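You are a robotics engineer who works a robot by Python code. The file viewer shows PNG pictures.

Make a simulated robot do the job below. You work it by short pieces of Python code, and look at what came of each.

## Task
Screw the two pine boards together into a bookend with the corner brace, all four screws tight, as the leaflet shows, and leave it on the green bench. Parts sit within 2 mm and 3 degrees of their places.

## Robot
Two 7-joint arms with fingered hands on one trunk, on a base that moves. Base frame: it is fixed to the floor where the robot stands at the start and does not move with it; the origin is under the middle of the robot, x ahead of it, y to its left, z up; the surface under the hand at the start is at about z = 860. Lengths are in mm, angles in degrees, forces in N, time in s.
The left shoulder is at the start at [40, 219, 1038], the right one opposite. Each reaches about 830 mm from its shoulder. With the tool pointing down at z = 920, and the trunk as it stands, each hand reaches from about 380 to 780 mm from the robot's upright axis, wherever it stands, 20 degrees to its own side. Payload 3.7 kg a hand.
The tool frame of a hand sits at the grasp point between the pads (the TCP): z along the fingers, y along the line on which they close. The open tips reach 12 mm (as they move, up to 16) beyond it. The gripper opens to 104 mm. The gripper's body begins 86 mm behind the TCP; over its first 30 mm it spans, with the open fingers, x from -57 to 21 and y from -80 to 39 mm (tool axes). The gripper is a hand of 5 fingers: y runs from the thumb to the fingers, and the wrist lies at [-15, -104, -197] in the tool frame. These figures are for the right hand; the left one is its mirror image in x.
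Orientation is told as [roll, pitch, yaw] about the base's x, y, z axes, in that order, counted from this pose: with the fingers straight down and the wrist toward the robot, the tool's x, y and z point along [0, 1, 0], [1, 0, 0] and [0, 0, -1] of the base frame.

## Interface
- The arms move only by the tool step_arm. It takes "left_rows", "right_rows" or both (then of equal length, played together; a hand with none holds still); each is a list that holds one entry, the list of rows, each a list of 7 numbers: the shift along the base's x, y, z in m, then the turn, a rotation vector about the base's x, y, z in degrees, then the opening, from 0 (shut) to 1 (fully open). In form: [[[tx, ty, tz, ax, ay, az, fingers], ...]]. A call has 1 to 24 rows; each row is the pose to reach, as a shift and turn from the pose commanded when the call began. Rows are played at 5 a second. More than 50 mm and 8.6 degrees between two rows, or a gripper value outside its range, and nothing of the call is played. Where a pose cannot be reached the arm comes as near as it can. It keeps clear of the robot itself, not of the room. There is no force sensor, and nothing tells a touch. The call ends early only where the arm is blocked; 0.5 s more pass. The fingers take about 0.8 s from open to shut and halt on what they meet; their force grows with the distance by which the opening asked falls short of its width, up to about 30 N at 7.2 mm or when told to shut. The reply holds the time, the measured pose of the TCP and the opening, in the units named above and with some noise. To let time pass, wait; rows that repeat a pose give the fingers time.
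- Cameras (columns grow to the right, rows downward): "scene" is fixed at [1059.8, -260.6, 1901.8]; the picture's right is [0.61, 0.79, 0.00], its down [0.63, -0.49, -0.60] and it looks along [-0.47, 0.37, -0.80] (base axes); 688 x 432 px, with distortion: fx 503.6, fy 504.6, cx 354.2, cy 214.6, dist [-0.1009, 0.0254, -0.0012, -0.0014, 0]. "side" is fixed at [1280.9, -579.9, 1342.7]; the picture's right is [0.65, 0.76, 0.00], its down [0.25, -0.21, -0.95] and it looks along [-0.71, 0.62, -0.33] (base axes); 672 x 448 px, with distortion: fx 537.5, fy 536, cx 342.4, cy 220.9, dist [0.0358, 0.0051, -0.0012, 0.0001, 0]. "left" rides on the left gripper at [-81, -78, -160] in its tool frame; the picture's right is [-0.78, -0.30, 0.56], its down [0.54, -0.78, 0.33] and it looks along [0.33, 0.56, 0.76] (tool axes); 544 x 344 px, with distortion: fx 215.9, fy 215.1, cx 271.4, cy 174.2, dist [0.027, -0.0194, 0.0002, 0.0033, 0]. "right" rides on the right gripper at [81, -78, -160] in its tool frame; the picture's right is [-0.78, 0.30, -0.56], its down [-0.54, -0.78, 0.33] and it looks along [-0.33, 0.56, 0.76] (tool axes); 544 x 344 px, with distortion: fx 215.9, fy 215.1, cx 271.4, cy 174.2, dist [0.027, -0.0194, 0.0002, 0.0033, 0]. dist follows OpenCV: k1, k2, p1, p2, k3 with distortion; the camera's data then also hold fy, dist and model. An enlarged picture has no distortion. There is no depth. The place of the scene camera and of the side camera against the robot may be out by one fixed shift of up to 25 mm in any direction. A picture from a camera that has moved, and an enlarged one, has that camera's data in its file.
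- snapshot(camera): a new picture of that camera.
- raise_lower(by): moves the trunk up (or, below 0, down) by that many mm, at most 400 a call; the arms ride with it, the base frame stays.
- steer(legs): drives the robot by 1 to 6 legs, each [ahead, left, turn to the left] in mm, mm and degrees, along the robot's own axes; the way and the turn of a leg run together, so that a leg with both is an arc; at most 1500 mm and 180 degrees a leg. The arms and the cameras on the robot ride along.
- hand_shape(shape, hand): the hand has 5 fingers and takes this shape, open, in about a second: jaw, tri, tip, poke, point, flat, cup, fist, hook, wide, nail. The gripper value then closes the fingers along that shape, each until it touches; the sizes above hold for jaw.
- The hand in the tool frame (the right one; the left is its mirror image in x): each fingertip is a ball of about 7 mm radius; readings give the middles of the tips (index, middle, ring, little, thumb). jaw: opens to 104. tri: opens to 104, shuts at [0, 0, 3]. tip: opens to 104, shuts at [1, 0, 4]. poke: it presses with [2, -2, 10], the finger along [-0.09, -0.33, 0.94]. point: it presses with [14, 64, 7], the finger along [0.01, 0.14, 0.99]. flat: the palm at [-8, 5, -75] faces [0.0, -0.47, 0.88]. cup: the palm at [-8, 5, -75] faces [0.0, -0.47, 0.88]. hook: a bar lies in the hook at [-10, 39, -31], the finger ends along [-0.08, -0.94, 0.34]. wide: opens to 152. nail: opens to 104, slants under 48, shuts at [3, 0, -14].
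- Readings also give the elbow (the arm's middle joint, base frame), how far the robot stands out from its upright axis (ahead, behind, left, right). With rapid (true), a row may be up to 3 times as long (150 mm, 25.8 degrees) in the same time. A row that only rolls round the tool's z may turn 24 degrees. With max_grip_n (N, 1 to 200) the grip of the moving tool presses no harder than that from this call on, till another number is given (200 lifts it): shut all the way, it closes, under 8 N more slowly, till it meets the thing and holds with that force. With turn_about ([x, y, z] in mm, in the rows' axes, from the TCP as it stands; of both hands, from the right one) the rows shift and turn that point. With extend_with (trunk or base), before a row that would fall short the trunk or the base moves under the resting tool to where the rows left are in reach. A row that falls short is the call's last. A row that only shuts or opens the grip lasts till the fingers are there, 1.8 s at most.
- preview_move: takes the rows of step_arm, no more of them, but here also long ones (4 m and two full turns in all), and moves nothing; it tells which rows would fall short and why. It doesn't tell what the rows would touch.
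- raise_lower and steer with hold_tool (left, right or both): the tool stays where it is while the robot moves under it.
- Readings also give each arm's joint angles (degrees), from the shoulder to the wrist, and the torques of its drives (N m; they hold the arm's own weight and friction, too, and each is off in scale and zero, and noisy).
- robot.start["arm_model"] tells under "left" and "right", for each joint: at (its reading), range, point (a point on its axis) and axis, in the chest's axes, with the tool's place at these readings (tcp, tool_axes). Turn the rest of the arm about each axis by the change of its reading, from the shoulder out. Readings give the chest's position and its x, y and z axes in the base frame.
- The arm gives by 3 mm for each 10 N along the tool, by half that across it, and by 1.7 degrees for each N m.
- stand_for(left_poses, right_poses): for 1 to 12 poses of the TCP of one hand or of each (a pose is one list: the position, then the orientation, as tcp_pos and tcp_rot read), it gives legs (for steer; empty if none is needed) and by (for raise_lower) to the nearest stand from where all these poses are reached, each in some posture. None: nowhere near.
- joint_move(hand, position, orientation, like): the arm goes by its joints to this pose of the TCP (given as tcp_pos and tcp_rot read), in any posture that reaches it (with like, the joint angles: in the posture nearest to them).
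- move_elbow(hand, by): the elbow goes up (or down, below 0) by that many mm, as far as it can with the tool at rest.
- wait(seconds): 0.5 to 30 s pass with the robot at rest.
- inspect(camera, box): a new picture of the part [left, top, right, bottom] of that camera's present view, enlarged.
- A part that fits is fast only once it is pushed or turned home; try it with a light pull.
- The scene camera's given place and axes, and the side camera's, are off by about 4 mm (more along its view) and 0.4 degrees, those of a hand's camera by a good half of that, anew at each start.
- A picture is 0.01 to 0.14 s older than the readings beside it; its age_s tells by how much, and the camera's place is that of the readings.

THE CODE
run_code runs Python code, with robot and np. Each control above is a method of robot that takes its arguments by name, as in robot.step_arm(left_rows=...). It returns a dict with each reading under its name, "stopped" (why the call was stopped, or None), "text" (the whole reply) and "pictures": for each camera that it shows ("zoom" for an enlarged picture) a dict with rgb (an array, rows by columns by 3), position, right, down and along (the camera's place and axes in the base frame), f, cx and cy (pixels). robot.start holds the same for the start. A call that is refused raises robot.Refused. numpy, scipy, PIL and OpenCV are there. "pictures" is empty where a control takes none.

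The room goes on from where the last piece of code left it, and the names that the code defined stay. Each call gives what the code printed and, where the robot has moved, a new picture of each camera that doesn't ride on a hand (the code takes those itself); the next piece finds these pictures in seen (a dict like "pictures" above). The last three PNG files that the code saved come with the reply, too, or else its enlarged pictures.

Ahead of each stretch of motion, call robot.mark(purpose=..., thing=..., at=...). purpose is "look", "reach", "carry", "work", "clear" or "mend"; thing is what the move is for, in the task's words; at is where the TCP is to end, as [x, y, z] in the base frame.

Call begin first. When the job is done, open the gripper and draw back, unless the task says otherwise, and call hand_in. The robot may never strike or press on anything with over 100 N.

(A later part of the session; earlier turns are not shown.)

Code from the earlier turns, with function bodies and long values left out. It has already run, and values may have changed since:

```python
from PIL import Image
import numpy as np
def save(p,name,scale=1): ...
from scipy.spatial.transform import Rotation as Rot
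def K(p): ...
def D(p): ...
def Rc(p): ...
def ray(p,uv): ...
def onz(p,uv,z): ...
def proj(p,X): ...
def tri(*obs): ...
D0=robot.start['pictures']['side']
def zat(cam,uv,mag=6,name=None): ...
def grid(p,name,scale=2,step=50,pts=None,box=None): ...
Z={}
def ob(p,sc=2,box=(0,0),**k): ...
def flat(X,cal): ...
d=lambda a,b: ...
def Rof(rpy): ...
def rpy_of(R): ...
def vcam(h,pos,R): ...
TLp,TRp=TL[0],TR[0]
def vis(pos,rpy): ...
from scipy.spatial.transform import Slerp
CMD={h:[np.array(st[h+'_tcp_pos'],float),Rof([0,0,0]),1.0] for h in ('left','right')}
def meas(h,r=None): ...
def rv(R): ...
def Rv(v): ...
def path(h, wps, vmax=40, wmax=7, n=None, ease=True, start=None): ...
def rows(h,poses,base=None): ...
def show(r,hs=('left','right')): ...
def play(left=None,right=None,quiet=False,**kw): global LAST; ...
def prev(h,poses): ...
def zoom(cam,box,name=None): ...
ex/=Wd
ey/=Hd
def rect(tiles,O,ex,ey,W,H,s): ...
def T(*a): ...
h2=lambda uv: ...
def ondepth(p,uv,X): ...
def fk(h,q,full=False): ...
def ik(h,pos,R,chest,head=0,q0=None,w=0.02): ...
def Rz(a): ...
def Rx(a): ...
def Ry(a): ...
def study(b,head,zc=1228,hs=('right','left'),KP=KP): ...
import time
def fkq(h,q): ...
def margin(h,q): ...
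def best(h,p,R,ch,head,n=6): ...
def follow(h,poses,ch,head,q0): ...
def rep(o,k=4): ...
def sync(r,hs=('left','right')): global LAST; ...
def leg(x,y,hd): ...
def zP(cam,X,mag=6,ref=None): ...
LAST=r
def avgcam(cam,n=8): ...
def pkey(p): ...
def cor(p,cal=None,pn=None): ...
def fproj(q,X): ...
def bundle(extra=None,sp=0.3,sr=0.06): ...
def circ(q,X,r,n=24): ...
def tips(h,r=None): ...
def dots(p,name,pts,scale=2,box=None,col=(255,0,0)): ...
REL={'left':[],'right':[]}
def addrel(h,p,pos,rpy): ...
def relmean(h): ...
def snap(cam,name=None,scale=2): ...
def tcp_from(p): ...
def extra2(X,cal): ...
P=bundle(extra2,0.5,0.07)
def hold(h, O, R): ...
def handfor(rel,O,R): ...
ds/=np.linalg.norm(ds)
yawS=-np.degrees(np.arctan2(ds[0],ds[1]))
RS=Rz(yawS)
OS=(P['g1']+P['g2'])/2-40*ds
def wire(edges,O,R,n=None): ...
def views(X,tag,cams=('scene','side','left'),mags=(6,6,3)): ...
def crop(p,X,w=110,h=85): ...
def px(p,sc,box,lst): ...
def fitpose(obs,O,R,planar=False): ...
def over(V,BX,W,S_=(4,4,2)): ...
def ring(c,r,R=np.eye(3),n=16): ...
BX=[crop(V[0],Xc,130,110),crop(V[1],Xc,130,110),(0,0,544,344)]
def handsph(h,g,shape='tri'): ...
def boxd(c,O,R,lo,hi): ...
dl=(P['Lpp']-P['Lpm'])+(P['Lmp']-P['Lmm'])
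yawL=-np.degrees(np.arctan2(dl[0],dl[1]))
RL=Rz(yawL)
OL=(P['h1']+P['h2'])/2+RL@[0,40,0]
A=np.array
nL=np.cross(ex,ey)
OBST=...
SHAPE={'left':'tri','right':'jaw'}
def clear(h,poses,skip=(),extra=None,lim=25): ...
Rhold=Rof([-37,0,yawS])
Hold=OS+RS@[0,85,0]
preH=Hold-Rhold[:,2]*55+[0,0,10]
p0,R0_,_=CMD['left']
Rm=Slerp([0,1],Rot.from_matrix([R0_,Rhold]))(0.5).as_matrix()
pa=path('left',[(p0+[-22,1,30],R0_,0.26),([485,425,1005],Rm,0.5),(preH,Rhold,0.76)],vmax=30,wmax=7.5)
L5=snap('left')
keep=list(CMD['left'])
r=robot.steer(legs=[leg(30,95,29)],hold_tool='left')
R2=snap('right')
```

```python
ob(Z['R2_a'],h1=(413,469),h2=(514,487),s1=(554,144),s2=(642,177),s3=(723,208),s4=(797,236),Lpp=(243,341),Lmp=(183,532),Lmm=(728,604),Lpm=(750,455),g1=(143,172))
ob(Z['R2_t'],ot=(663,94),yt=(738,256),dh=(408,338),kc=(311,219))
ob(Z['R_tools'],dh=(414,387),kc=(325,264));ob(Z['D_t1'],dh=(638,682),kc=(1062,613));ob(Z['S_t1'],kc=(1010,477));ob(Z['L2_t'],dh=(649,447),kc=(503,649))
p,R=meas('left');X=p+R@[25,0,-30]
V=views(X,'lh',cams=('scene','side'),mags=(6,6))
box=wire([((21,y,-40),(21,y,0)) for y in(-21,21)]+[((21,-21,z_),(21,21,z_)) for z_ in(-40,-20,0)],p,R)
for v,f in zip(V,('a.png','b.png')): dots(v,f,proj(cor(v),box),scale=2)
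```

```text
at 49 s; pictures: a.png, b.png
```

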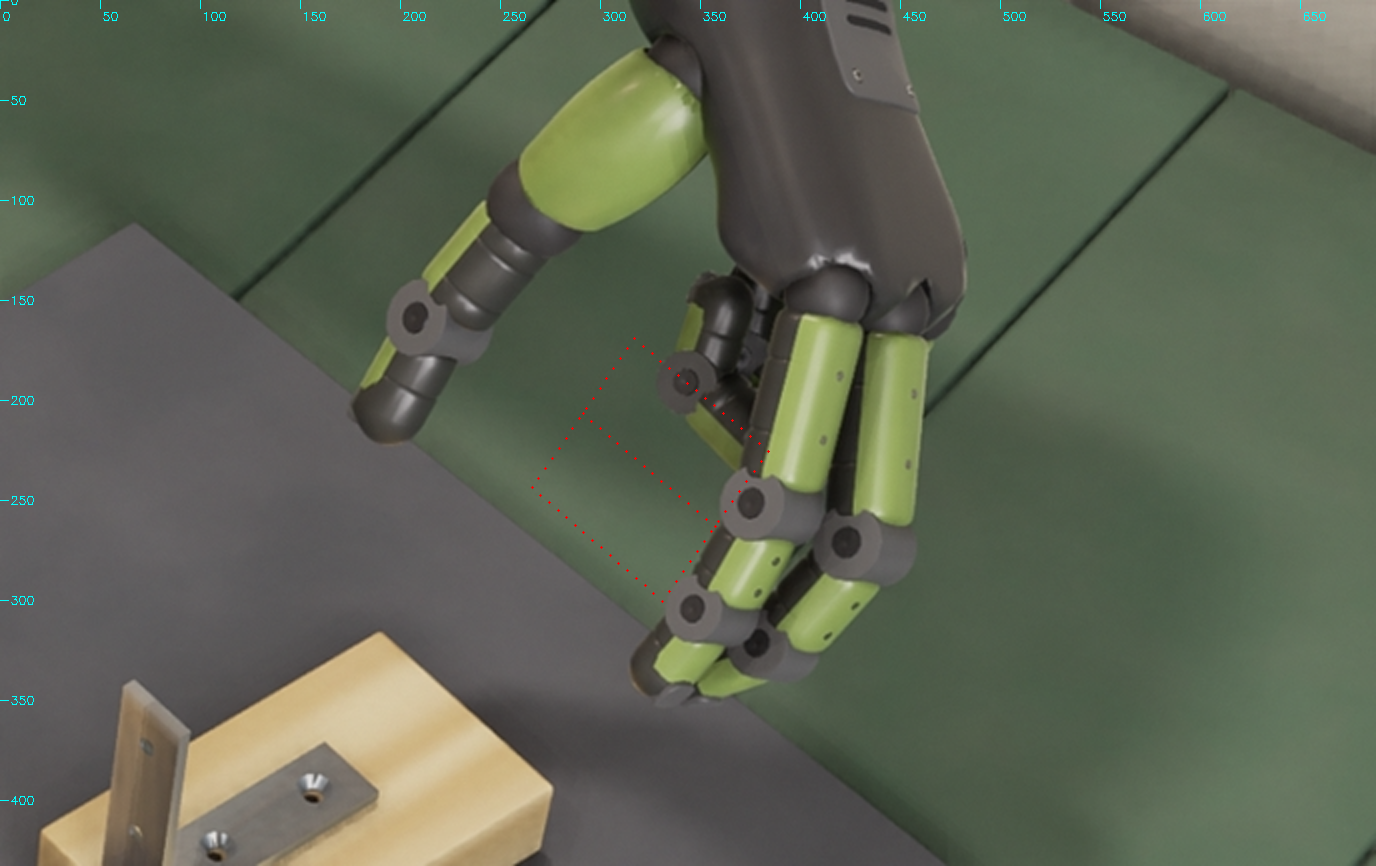

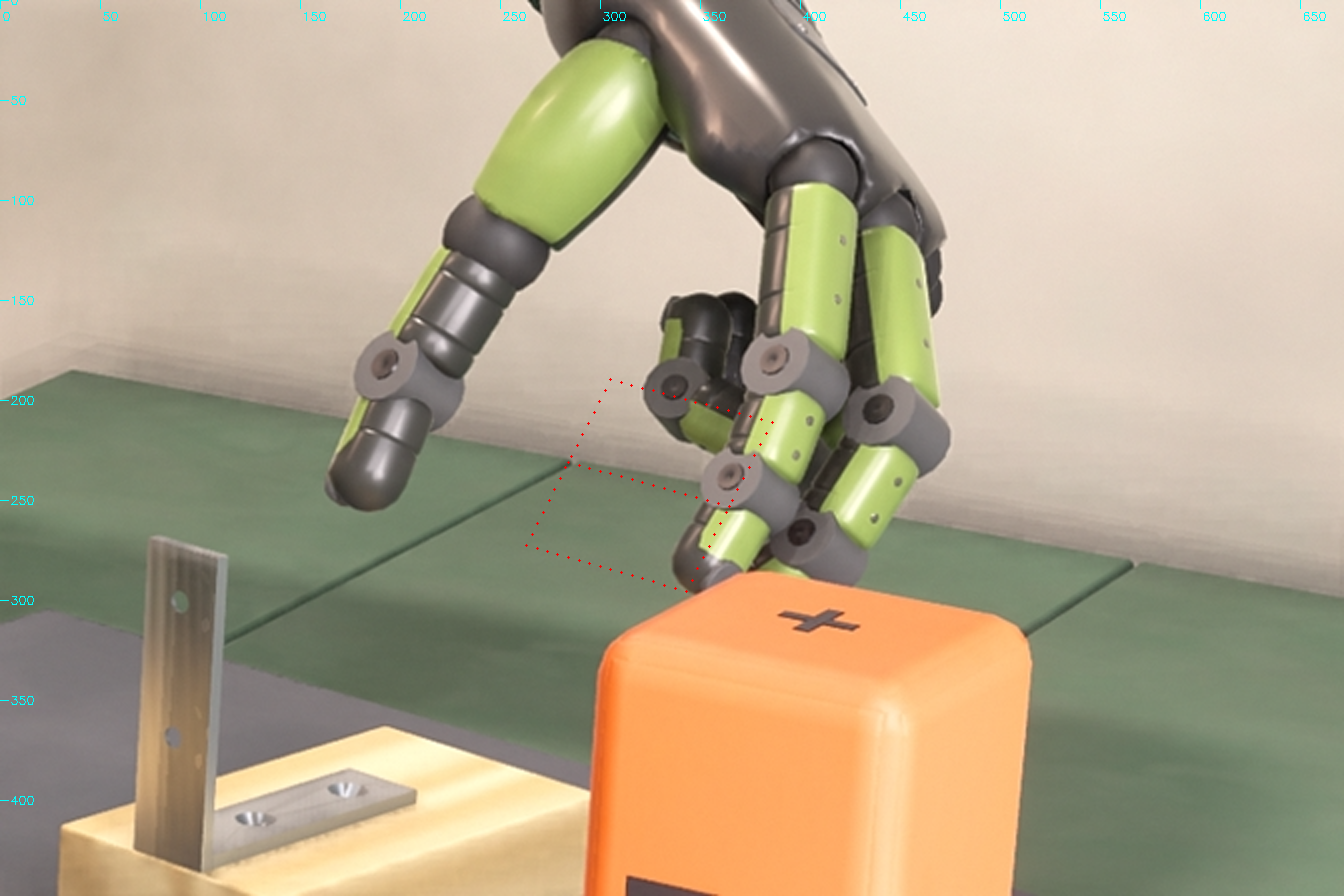

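```python
relmean_c={h:relmean(h)[1] for h in REL}
t0=time.time();P=bundle(extra2,0.6,0.07);print(time.time()-t0)
for n in ['g1','g2','h1','h2','s1','s2','s3','s4','Sb','ot','dh']: print(n,P[n])
print('long',d('Lpp','Lpm'),d('Lpp','Lmp'),'short',d('Spp','Spm'),d('Spp','Smp'),'holes',d('h1','h2'),d('g1','g2'),d('s1','s4'))
OS=(P['g1']+P['g2'])/2-40*ds;OL=(P['h1']+P['h2'])/2+RL@[0,40,0];ZM=P['Sb'][2]
Hold=OS+RS@[0,85,0];Hold[2]=ZM+16.0
Rdrv=Rof([0,0,10.2]);axis=P['ot']+(P['dh']-P['ot'])*45/156
Gd=axis+Rdrv[:,0]*9;print(Gd)
paR=path('right',[([600,170,1175],None,0.9),(Gd+[0,0,85],Rdrv,0.78)],vmax=42)
paR=path('right',[([600,165,1172],Rof([-4,0,-2]),0.9),(Gd+[0,0,85],Rdrv,0.78)],vmax=42)
clear('right',paR);print(len(paR));rep(follow('right',paR,np.array(LAST['chest position']),28.7,LAST['right_joint angles']),3)
prev('right',paR+[(Gd,Rdrv,0.78),(Gd+[0,0,90],Rdrv,0.78)])
```

```text
rms 0.5540402634755978 shift [  6.93  -0.25 -14.11]
{'left': array([-0.36,  2.78, -0.16, -0.08,  0.02,  0.11]), 'right': array([-0.29,  2.51, -1.5 , -0.06,  0.19, -0.08]), 'scene': array([ 5.98, 13.14,  9.09, -0.5 , -0.16, -0.02]), 'side': array([ 2.65, 15.44, -1.47,  0.12,  0.07, -0.07])}
{('left', (np.float64(335.5), np.float64(367.8), np.float64(1209.4))): array([-0.14, -0.22, -0.24, -0.05, -0.03,  0.05]), ('left', (np.float64(463.7), np.float64(374.1), np.float64(1210.4))): array([-0.07, -0.33,  0.17,  0.01,  0.02,  0.04]), ('left', (np.float64(593.5), np.float64(433.1), np.float64(1115.9))): array([-0.06,  0.03,  0.34, -0.  , -0.01, -0.05]), ('right', (np.float64(346.3), np.float64(106.2), np.float64(1281.2))): array([-0.04,  0.05, -0.09,  0.02,  0.05, -0.03]), ('left', (np.float64(324.2), np.float64(427.4), np.float64(921.7))): array([-0.45,  0.57, -0.16,  0.02,  0.01, -0.01]), ('left', (np.float64(335.6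), np.float64(457.5), np.float64(943.3))): array([ 0.49,  0.35, -0.42,  0.01, -0.02, -0.  ]), ('left', (np.float64(428.3), np.float64(499.3), np.float64(1122.8))): array([ 0.88,  0.34,  0.19,  0.02, -0.  , -0.  ]), ('right', (np.float64(327.8), np.float64(326.6), np.float64(1309.6))): array([ 0.01,  0.14,  0.03, -0.03, -0.03,  0.02])}
sd g1 [0.44 0.44 0.49] sd left [0.49 0.44 0.82 0.08 0.08 0.09] right [1.11 0.96 1.12 0.11 0.1  0.1 ]
20.975029945373535
g1 [503.1  374.11 894.24]
g2 [503.8  402.08 894.14]
h1 [435.79 291.75 890.37]
h2 [437.06 263.74 890.41]
s1 [563.61 279.96 893.35]
s2 [564.34 249.79 893.4 ]
s3 [565.07 219.72 893.37]
s4 [565.87 189.65 893.32]
Sb [531.1  348.48 872.62]
ot [ 846.43   62.05 1087.58]
dh [848.29  61.99 930.94]
long 150.3 58.3 short 99.4 57.4 holes 28.0 28.0 90.3
[ 845.37   70.89 1042.4 ]
clearance right {}
14
   0 [ 147.    7. -119.  113.  -61.   91.  -53.] e0.0 elb [ 339.  -12. 1487.] wr [ 288.  249. 1363.]
   3 [ 144.   20. -127.  108.  -78.   84.  -73.] e0.0 elb [ 382.  -66. 1463.] wr [ 395.  212. 1370.]
   6 [ 138.   30. -132.   96.  -89.   73.  -95.] e0.0 elb [ 416. -110. 1427.] wr [ 508.  163. 1370.]
   9 [ 128.   35. -132.   76.  -89.   64. -119.] e0.0 elb [ 445. -121. 1381.] wr [ 623.  111. 1356.]
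   12 [ 113.   34. -124.   43.  -79.   57. -152.] e0.0 elb [ 475.  -96. 1320.] wr [ 730.   47. 1329.]
   13 [ 109.   32. -121.   36.  -77.   57. -158.] e0.0 elb [ 479.  -84. 1307.] wr [ 745.   38. 1325.]
every row is in reach
right fingertips at the last pose, as now bent (base frame): [[899.0, 88.0, 1131.0], [903.0, 71.0, 1130.0], [906.0, 54.0, 1134.0], [907.0, 39.0, 1153.0], [785.0, 61.0, 1132.0]]
at 49 s; pictures: scene, side
```

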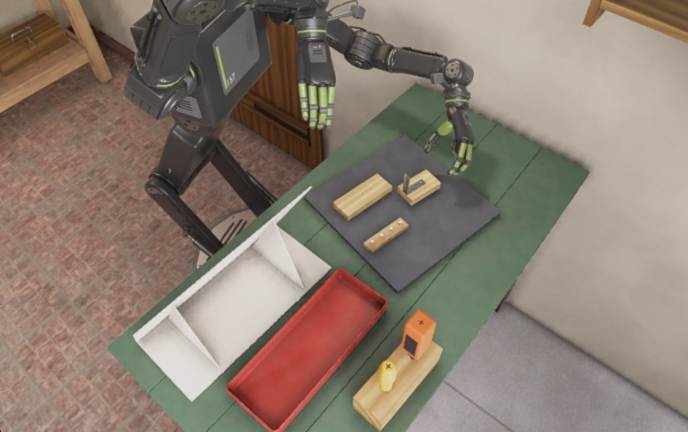

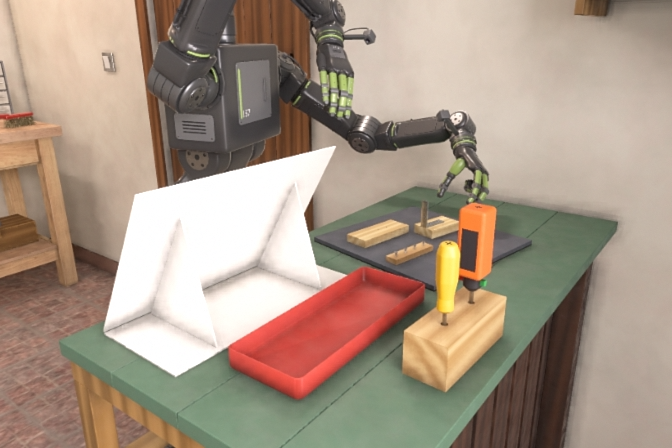

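```python
Hold[2]=888.9
paL=path('left',[(Hold+[0,8,18],Rhold,0.74),(Hold,Rhold,0.70)],n=9)
clear('left',paL)
robot.mark(purpose='reach',thing='power screwdriver',at=Gd.tolist())
r=play(left=paL,right=paR);print(r['left_fingertips'],r['right_fingertips']);print(tips('left'))
R3=snap('right','a.png');addrel('right',R3,r['right_tcp_pos'],r['right_tcp_rot']);print(tcp_from(R3)[0])
L6=snap('left');addrel('left',L6,r['left_tcp_pos'],r['left_tcp_rot']);print(tcp_from(L6)[0])
Z['L6']=zP('left',Hold+[0,-15,0],2,L6);grid(Z['L6'],'b.png',pts=proj(cor(Z['L6']),[P[n] for n in ('g1','g2','Spp','Smp')]))
Z['R3']=zP('right',P['ot']-[0,0,20],2.5,R3);q=cor(Z['R3']);Tp=tips('right')
dots(Z['R3'],'c.png',np.vstack([circ(q,Tp[i],7) for i in (0,1,2,4)]+[circ(q,P['ot'],1)]))
```

```text
clearance left {'short': (7.3, 8, [9.0, 43.4, 4.0]), 'mat': (-1.0, 8, [9.0, 43.4, 4.0]), 'table': (6.8, 8, [9.0, 43.4, 4.0])}
t 52.9 stopped None
left [504.  432.9 889. ] [-37.1, 0.0, -1.4] w 74.5 err [-0.5  -0.18  0.1 ] [-0.1   0.   -0.06] 
   q [44.3, 17.0, -28.9, 61.7, 73.5, -67.4, -7.8] tq [9.54, 1.92, 2.84, 4.25, 0.29, 0.17, -0.18] elb [114.0, 488.0, 1020.4]
right [ 847.8   70.8 1126.7] [0.2, -0.1, 10.1] w 85.9 err [ 2.43 -0.09 -0.7 ] [ 0.21 -0.06 -0.1 ] 
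   q [107.6, 32.9, -114.8, 35.2, -82.3, 58.4, -158.3] tq [19.09, -3.05, 3.08, -1.74, -0.2, -0.68, -0.03] elb [475.6, -85.7, 1300.6]
[[-9.3, 43.5, 4.3], [8.1, 43.9, 3.9], [25.8, -6.9, -55.5], [36.4, -7.8, -62.8], [-0.2, -43.9, 2.6]] [[5.7, 48.4, 6.6], [-11.1, 47.1, 4.2], [-27.5, 48.4, -0.7], [-43.4, 49.0, -15.6], [0.1, -44.7, 2.9]]
[[547.24 421.83 891.18]
 [547.99 435.93 881.  ]
 [498.42 487.11 917.7 ]
 [497.84 499.98 917.13]
 [460.07 432.25 887.05]]
[ 847.69   71.52 1127.02]
[503.66 432.96 888.02]
at 53 s; pictures: scene, side, a.png, b.png, c.png
```

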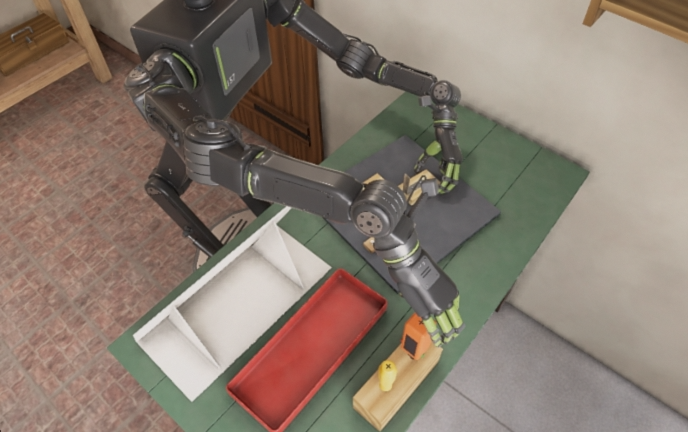

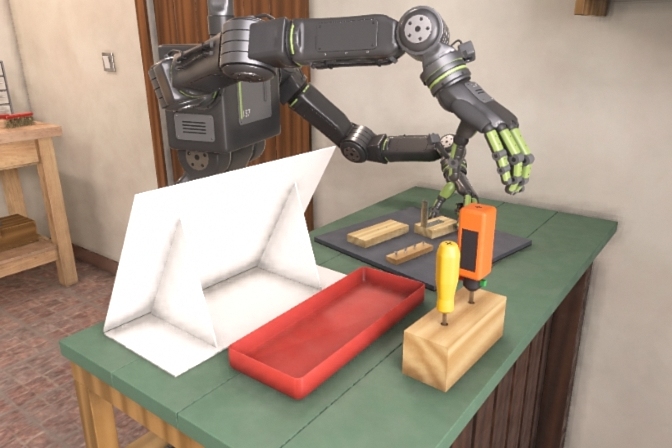

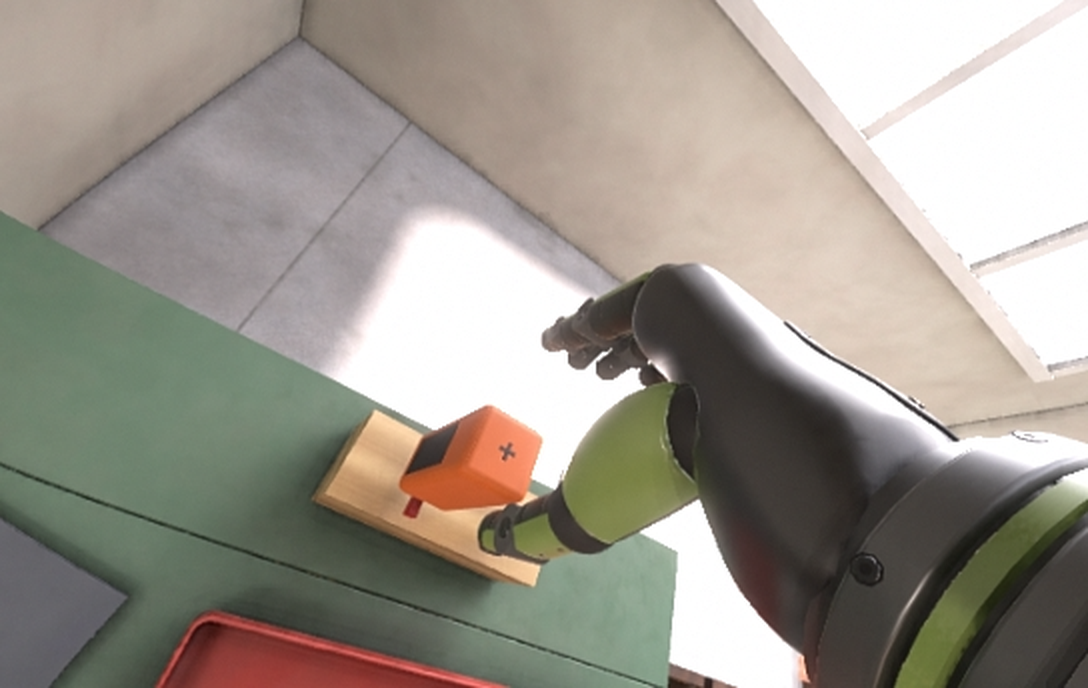

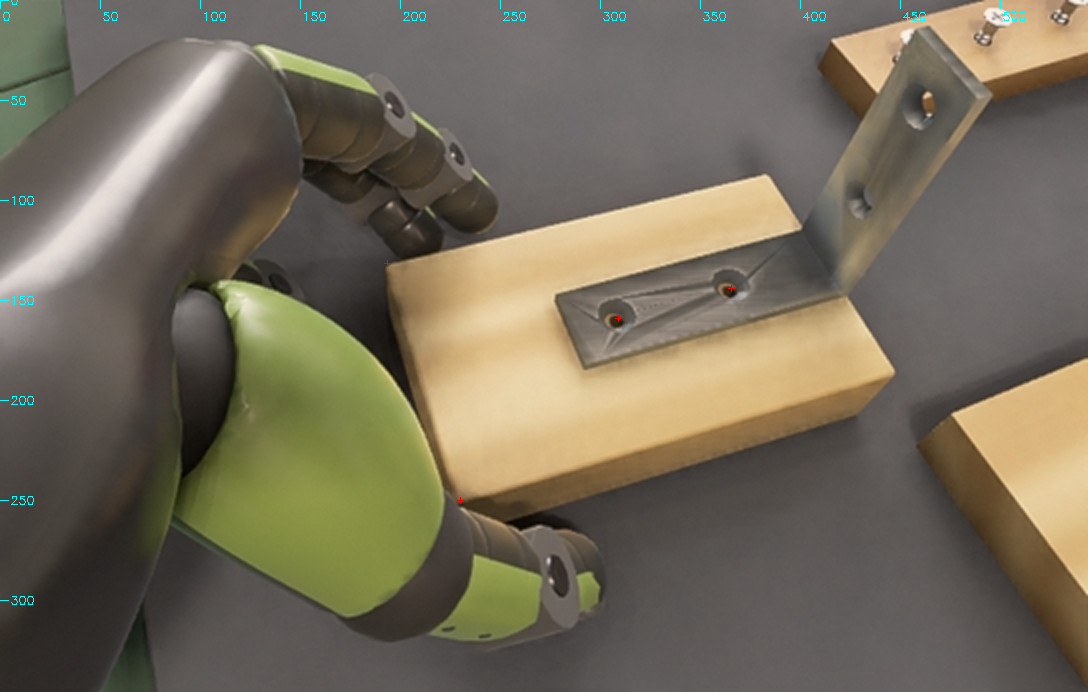

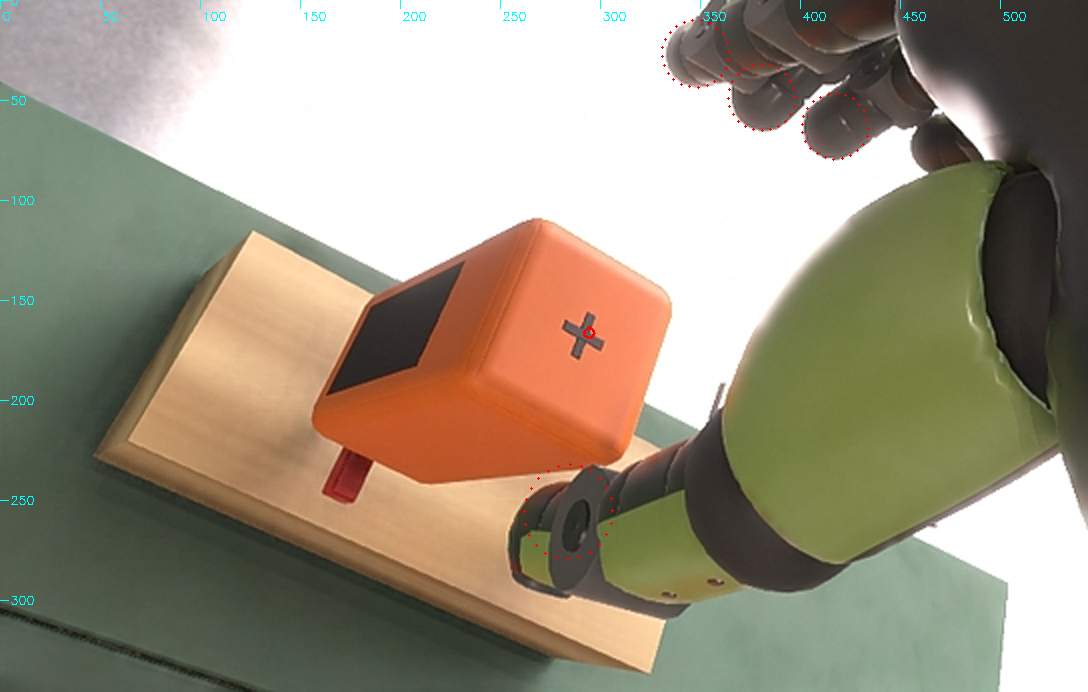

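```python
CMD['right'][0]=CMD['right'][0]+np.array([2.3,0.3,-0.5])
Gd=np.array([845.0,71.8,1042.5])
HL=Hold+[0.5,0,0.2]
paL=[(HL,Rhold,g) for g in (0.66,0.62,0.59,0.56,0.53,0.50,0.47,0.42,0.3,0.0)]
paR=path('right',[(Gd+[0,0,45],Rdrv,0.7),(Gd,Rdrv,0.58)],vmax=18)
paR+=[(Gd,Rdrv,g) for g in (0.5,0.44,0.39,0.33,0.2,0.0,0.0)]
r=play(left=paL,right=paR);print(r['left_fingertips'],r['right_fingertips'])
R4=snap('right');addrel('right',R4,r['right_tcp_pos'],r['right_tcp_rot']);print(tcp_from(R4)[0])
Z['R4']=zP('right',P['ot']-[0,0,50],2,R4);grid(Z['R4'],'a.png')
Z['D4']=zP('side',P['ot']-[0,0,70],4,D0);grid(Z['D4'],'b.png',pts=proj(cor(Z['D4']),[P['ot'],P['dh']]))
L7=snap('left');Z['L7']=zP('left',Hold+[0,-15,0],2,L7);grid(Z['L7'],'c.png',pts=proj(cor(Z['L7']),[P[n] for n in ('g1','g2','Spp','Smp')]))
```

```text
t 57.6 stopped None
left [504.5 432.8 888. ] [-37.2, 0.1, -1.5] w 45.7 err [-0.5  -0.28 -1.1 ] [-0.2   0.1  -0.16] 
   q [44.5, 17.0, -28.9, 61.6, 73.5, -67.7, -7.7] tq [10.23, 1.81, 3.03, 4.48, 0.34, 0.56, -0.04] elb [118.3, 491.7, 1019.1]
right [ 841.    72.6 1043.2] [0.2, -0.2, 10.2] w 33.4 err [-4.   0.8  0.7] [ 0.23 -0.16  0.  ] 
   q [101.8, 36.8, -117.1, 44.9, -87.2, 49.5, -149.3] tq [20.26, -2.2, 4.33, -1.92, -0.16, -0.7, 0.04] elb [480.8, -102.8, 1271.9]
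[[-8.4, 32.2, 4.2], [10.0, 32.9, 3.9], [24.7, -4.5, -65.3], [36.9, -6.4, -69.6], [0.3, -33.4, 3.1]] [[6.4, 27.8, 4.2], [-11.5, 26.7, 4.3], [-28.6, 26.1, 0.0], [-43.1, 23.8, -12.3], [0.9, -23.8, 3.1]]
[ 841.5    72.69 1042.15]
at 58 s; pictures: scene, side, a.png, b.png, c.png
```

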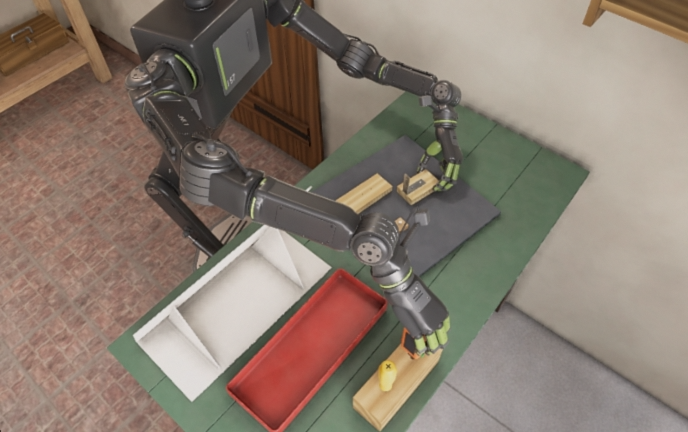

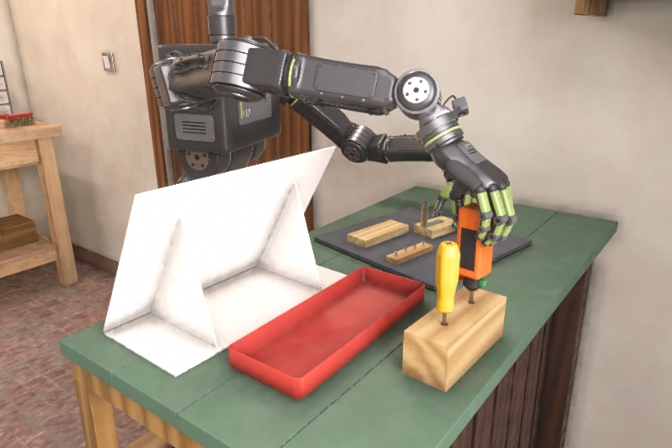

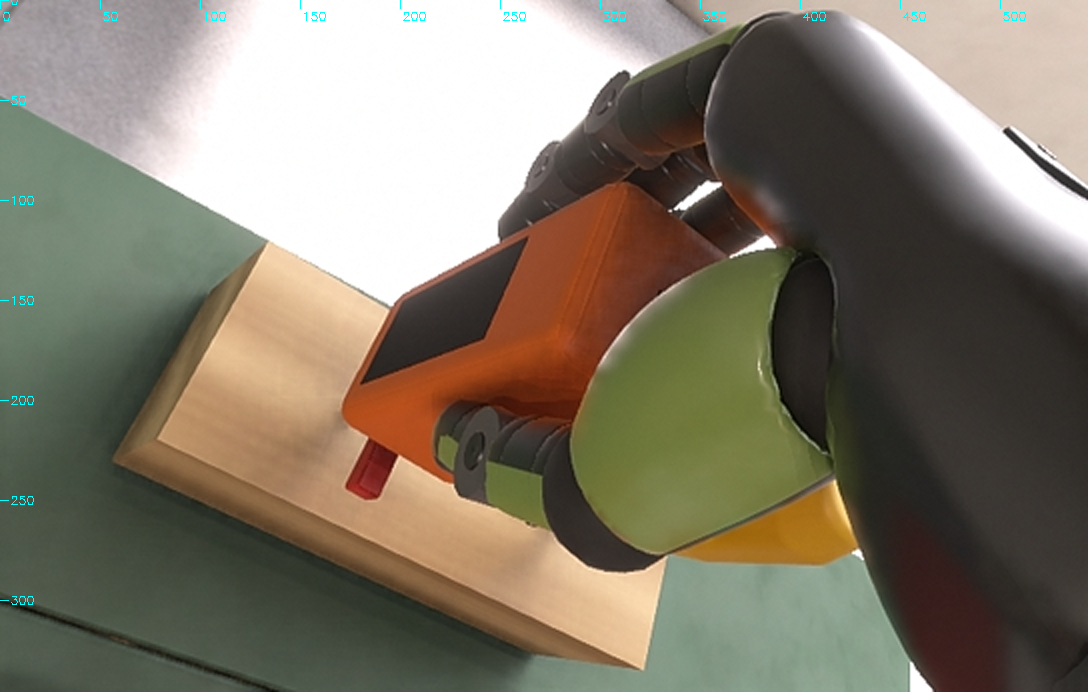

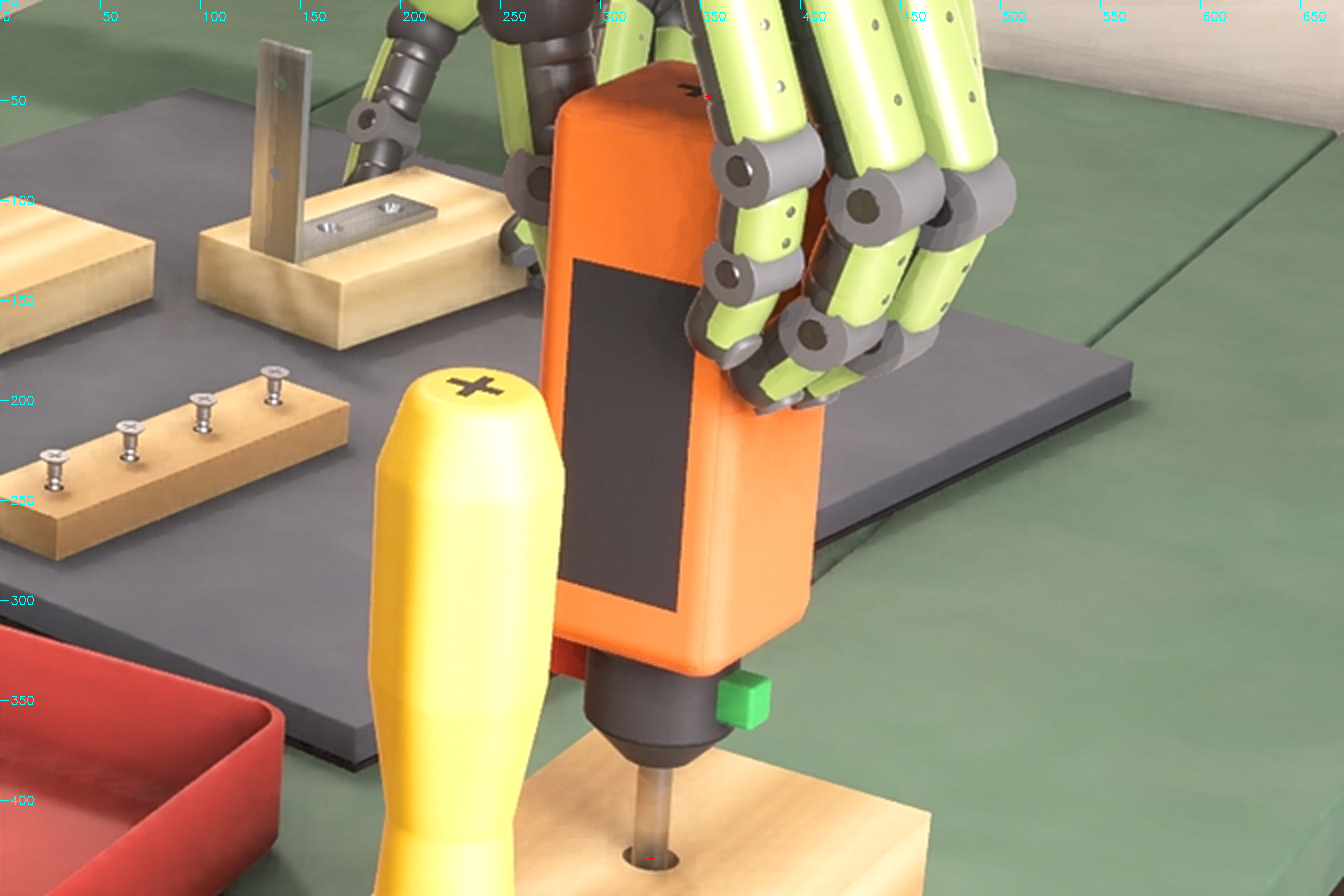

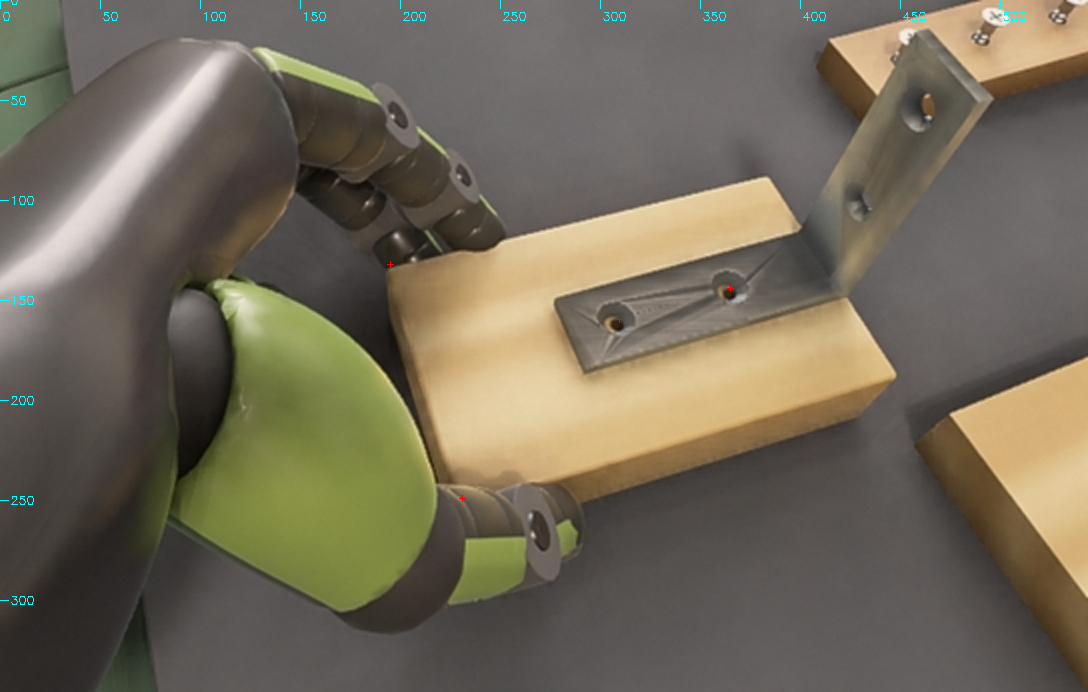

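```python
robot.mark(purpose='carry',thing='power screwdriver',at=[565,289,1060])
paR=path('right',[(Gd+[-1.5,-0.3,20],Rdrv,0),(Gd+[-2.5,-0.3,85],Rdrv,0)],vmax=14)
r=play(right=paR);print(r['right_fingertips'])
V=views(np.array([846,62,1010.]),'d5',cams=('side','scene','right'),mags=(5,6,2))
for v,f in zip(V,('a.png','b.png','c.png')): grid(v,f)
```

```text
t 59.9 stopped None
right [ 838.    71.3 1129.1] [0.2, -0.1, 10.2] w 33.2 err [-4.5 -0.2  1.6] [ 0.21 -0.06  0.  ] 
   q [109.6, 34.8, -116.4, 40.6, -83.2, 58.3, -154.9] tq [20.05, -3.55, 4.48, -2.66, -0.26, -0.92, -0.06] elb [472.9, -98.1, 1309.3]
[[6.4, 27.8, 4.2], [-11.5, 26.7, 4.3], [-28.0, 27.2, -0.1], [-43.1, 23.8, -12.3], [0.1, -23.8, 2.8]]
at 60 s; pictures: scene, side, a.png, b.png, c.png
```

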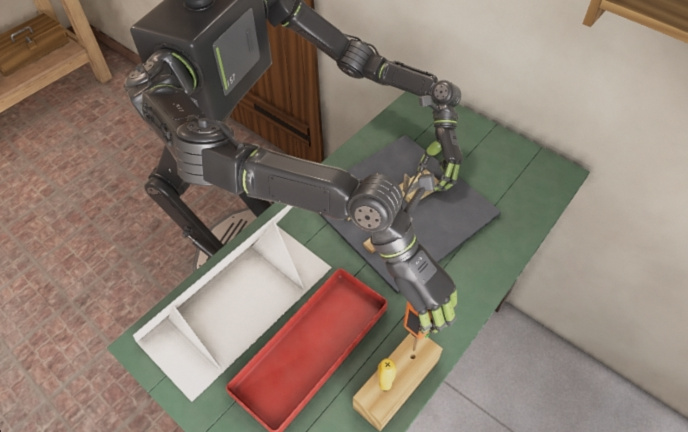

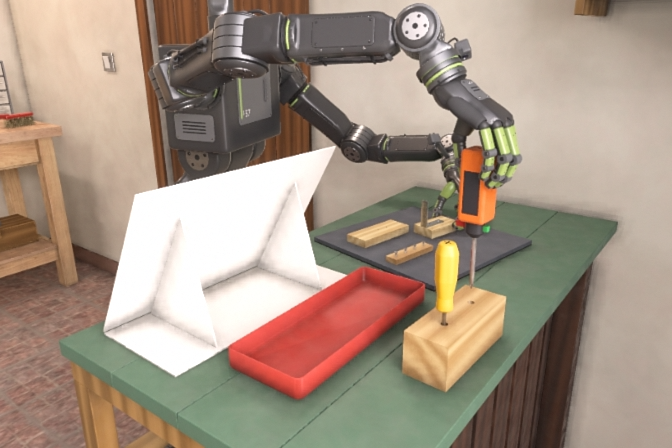

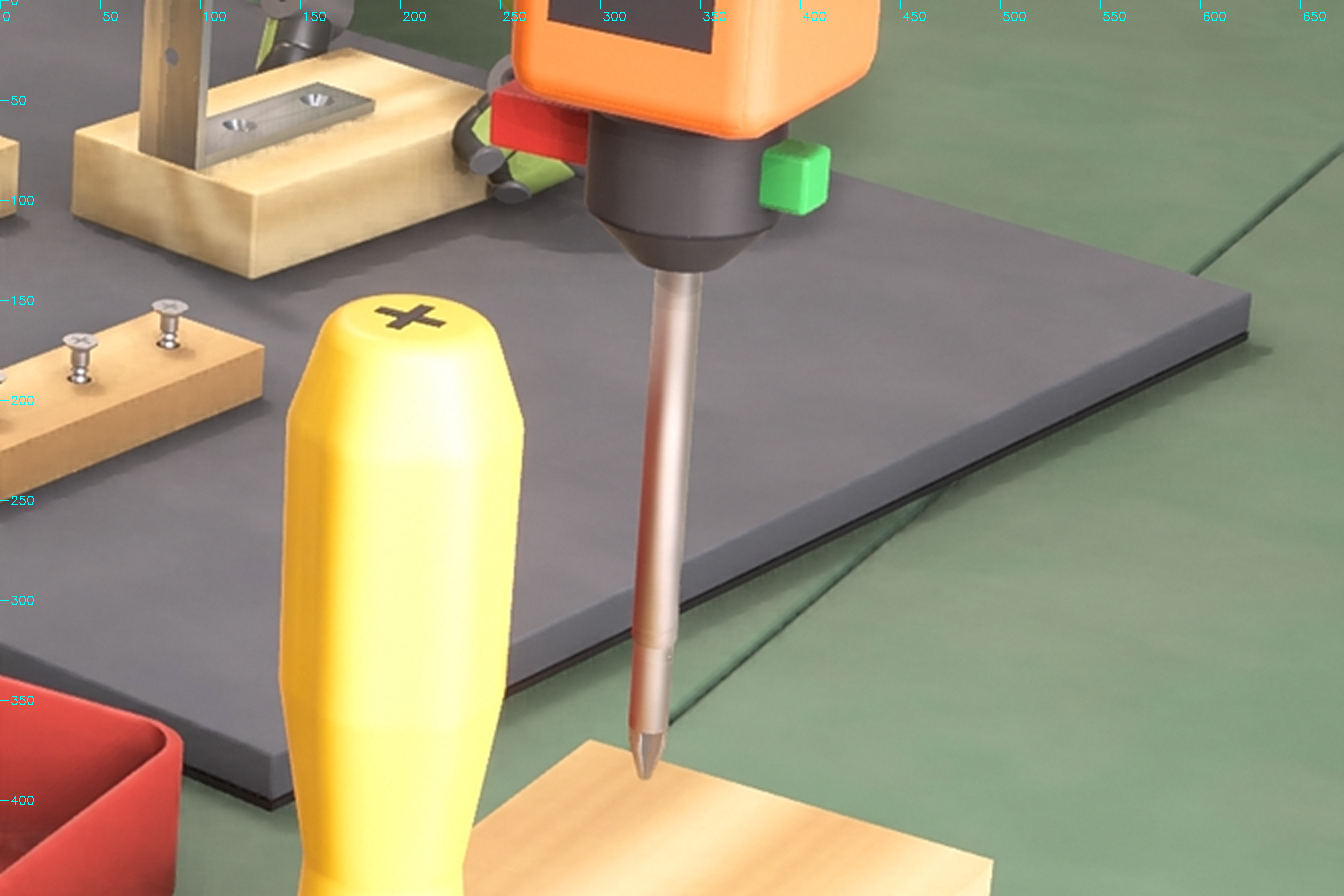

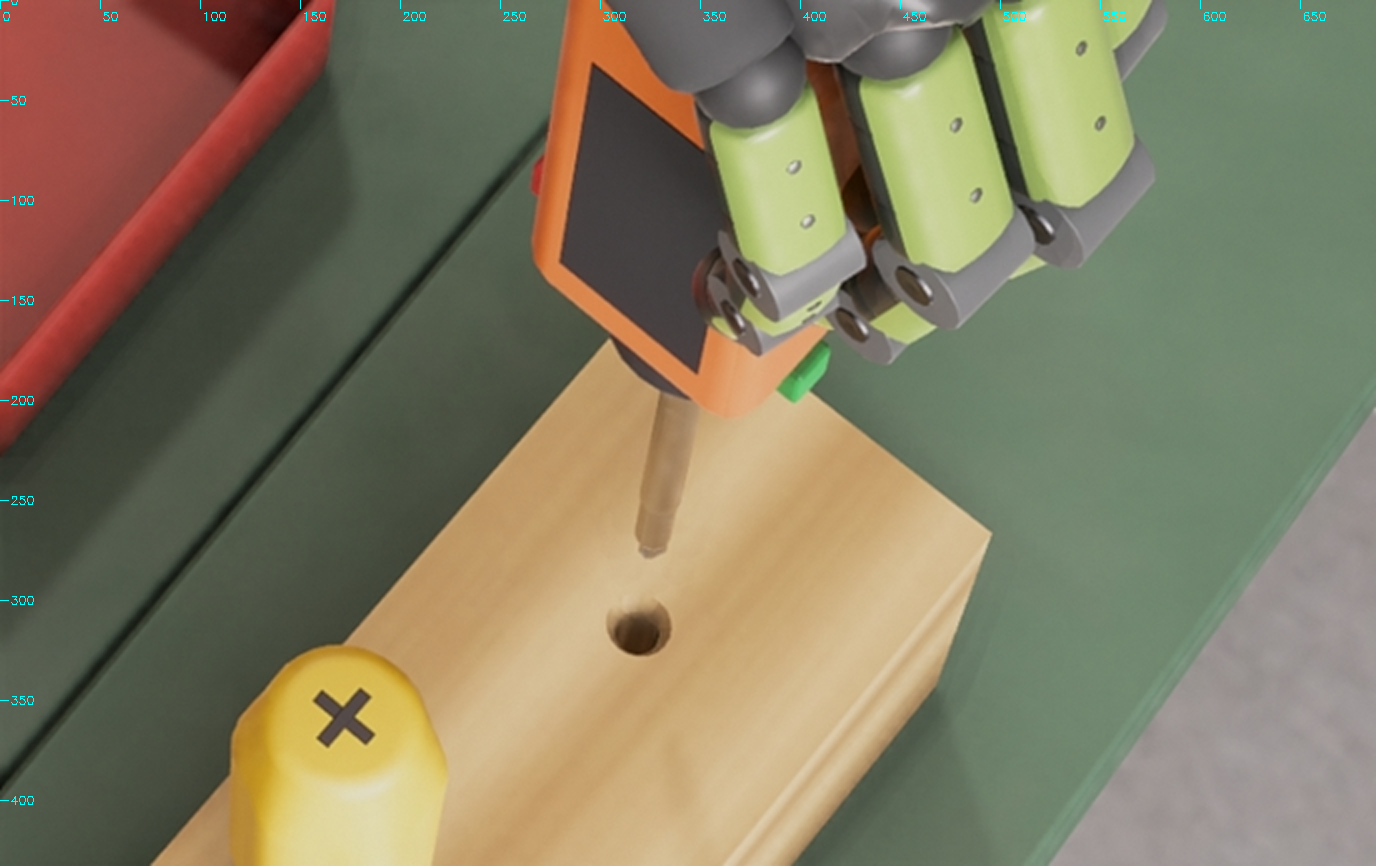

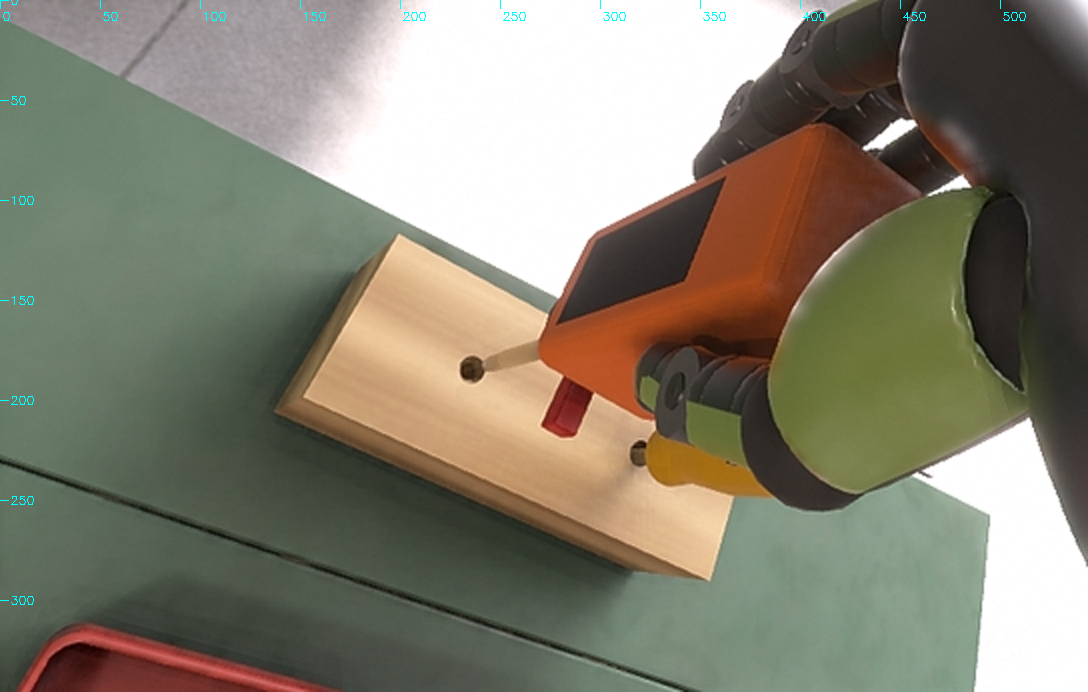

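```python
tip=T((V[0],(645,777)),(V[1],(650,551)));print(tip, T((V[0],(645,777)),(V[1],(650,551)),(V[2],(481,366))))
pBL=T((V[0],(548,21)),(V[1],(560,261)));pBR=T((V[0],(712,53)),(V[1],(698,374)));print(pBL,pBR)
print('hole',T((V[1],(639,626)),(V[2],(471,368))))
ob(V[1],dh=(639,626),yt=(344,717),kc=(992,533));ob(V[2],dh=(471,368),kc=(399,234))
# pad corners while it stood in the block, in today's calibration
q0={n:T(*a)[0] for n,a in dict(TL=(('D_t2',(531,367)),('S_t1',(576,292))),TR=(('D_t2',(728,411)),('S_t1',(714,401))),BL=(('D_t2',(498,848)),('S_t1',(545,460))),BR=(('D_t1',(690,321)),('S_t1',(675,566)))).items()}
zz=(q0['TL']+q0['TR']-q0['BL']-q0['BR']);zz/=np.linalg.norm(zz);xx=q0['TR']-q0['TL']+q0['BR']-q0['BL'];xx-=zz*(xx@zz);xx/=np.linalg.norm(xx);RD0=np.array([xx,np.cross(zz,xx),zz]).T
print(rv(RD0),{n:RD0.T@(v-P['ot']) for n,v in q0.items()},RD0.T@(P['dh']-P['ot']))
print((pBL[0]+pBR[0])/2-tip[0],pBR[0]-pBL[0])
```

```text
(array([844.43,  64.71, 953.14]), [0.1, 0.1]) (array([844.27,  64.84, 952.95]), [0.1, 0.2, 0.1])
(array([ 833.27,   40.46, 1079.4 ]), [0.0, 0.0]) (array([ 859.2 ,   44.29, 1080.22]), [0.0, 0.0])
hole (array([847.7 ,  62.71, 929.78]), [0.2, 0.2])
[ 0.08 -0.47 10.05] {'TL': array([-12.91, -21.25, -30.35]), 'TR': array([ 13.1 , -21.18, -30.28]), 'BL': array([-12.96, -21.18, -94.55]), 'BR': array([ 13.15, -21.25, -94.5 ])} [   0.51   -0.51 -156.65]
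[  1.81 -22.34 126.67] [25.93  3.83  0.81]
at 60 s; pictures: none, as the robot has not moved
```

```python
PAD=dict(TL=(-13,-21.2,190.9),TR=(13,-21.2,190.9),BL=(-13,-21.2,126.7),BR=(13,-21.2,126.7))
o=px(V[0],2,(0,0),[((0,0,0),(645,777)),(PAD['BL'],(548,21)),(PAD['BR'],(712,53))])+px(V[1],2,(0,0),[((0,0,0),(650,551)),(PAD['BL'],(560,261)),(PAD['BR'],(698,374)),(PAD['TL'],(593,62))])
o+=px(V[2],2,(0,0),[((0,0,0),(481,366)),((-13,21.2,126.7),(556,324)),((-13,21.2,190.9),(686,280)),((13,21.2,190.9),(724,178)),((13,21.2,126.7),(595,240))])
Od,Rd=fitpose(o,tip[0],Rz(9));print(Od,rv(Rd))
CMD['right'][0]=CMD['right'][0]+np.array([-3.0,0,0.5])
relD=hold('right',Od+[1.0,0,-0.5],Rd);print(relD)
DRV=np.array([[0,0,z_,r_] for z_,r_ in ((1,2),(20,3.5),(40,3.5),(60,3.5),(80,10),(92,15),(115,27),(150,27))]+[[-27,0,94,6]],float)
def drvsph(): return np.c_[relD[0]+DRV[:,:3]@relD[1].T,DRV[:,3]]
OBST.pop('driver',None);SHAPE['right']='jaw'
def tipat(X,R=np.eye(3)): return handfor(relD,np.array(X,float),R)
pp,Rp=tipat(P['s1']+[0,0,9])
robot.mark(purpose='reach',thing='first screw',at=(pp-[0,0,12]).tolist())
paR=path('right',[(CMD['right'][0]+[-70,50,2],Rz(-2)@Rdrv,0),(pp+[25,-18,30],Rp,0),(pp,Rp,0)],vmax=32)
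clear('right',paR,extra=drvsph());print(len(paR),pp,rpy_of(Rp))
r=play(right=paR)
def look(X,tag,w=70,h=60,cams=('scene','side','right'),W=None,sc=6):
    global V,BX,SC
    V=views(np.array(X,float),tag,cams=cams,mags=[6]*len(cams));BX=[crop(v,X,w,h) for v in V];SC=sc
    ims=[]
    for v,b in zip(V,BX):
        dots(v,'t.tmp.png',proj(cor(v),W) if W is not None else [],scale=sc,box=b);ims.append(np.array(Image.open('t.tmp.png')))
    import os;os.remove('t.tmp.png')
    for im,f in zip(ims,('a.png','b.png','c.png')): Image.fromarray(im).save(f)
def pix(i,xy): return ((xy[0]+.5)/SC-.5+BX[i][0],(xy[1]+.5)/SC-.5+BX[i][1])
def tr(*xy): return tri(*[(cor(V[i]),pix(i,u)) for i,u in enumerate(xy) if u is not None])
look(P['s1']+[0,0,5],'p1')
```

```text
res [ 0.1 -0.2 -0.1 -0.3 -0.1  0.4 -0.3  0.1 -0.2  0.3  0.4 -0.8 -1.   0.6  0.6 -0.2 -0.5  0.3 -0.6 -0.1  0.5 -1.7 -0.2 -0.6]
[844.45  64.61 953.25] [ 0.5  -0.86  9.6 ]
(array([ -7.83,   4.64, 175.25]), array([[-0.01,  1.  , -0.01],
       [ 1.  ,  0.01, -0.02],
       [-0.02, -0.01, -1.  ]]))
clearance right {'block': (20.4, 0, [-7.841964893359342, 4.624173384256137, 174.25454242892818]), 'strip': (6.8, 12, [-7.841964893359342, 4.624173384256137, 174.25454242892818])}
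13 [ 561.65  289.04 1077.59] [-0.41  0.91  0.6 ]
t 63.4 stopped None
right [ 559.2  287.6 1078.3] [-0.4, 0.9, 1.0] w 33.2 err [-2.45 -1.44  0.71] [ 0.01 -0.01  0.4 ] 
   q [120.9, 15.4, -122.7, 91.9, -97.0, 72.8, -77.4] tq [17.67, 1.0, 5.28, -3.47, -1.05, 0.18, -0.05] elb [440.0, -8.7, 1376.7]
at 63 s; pictures: scene, side, a.png, b.png, c.png
```

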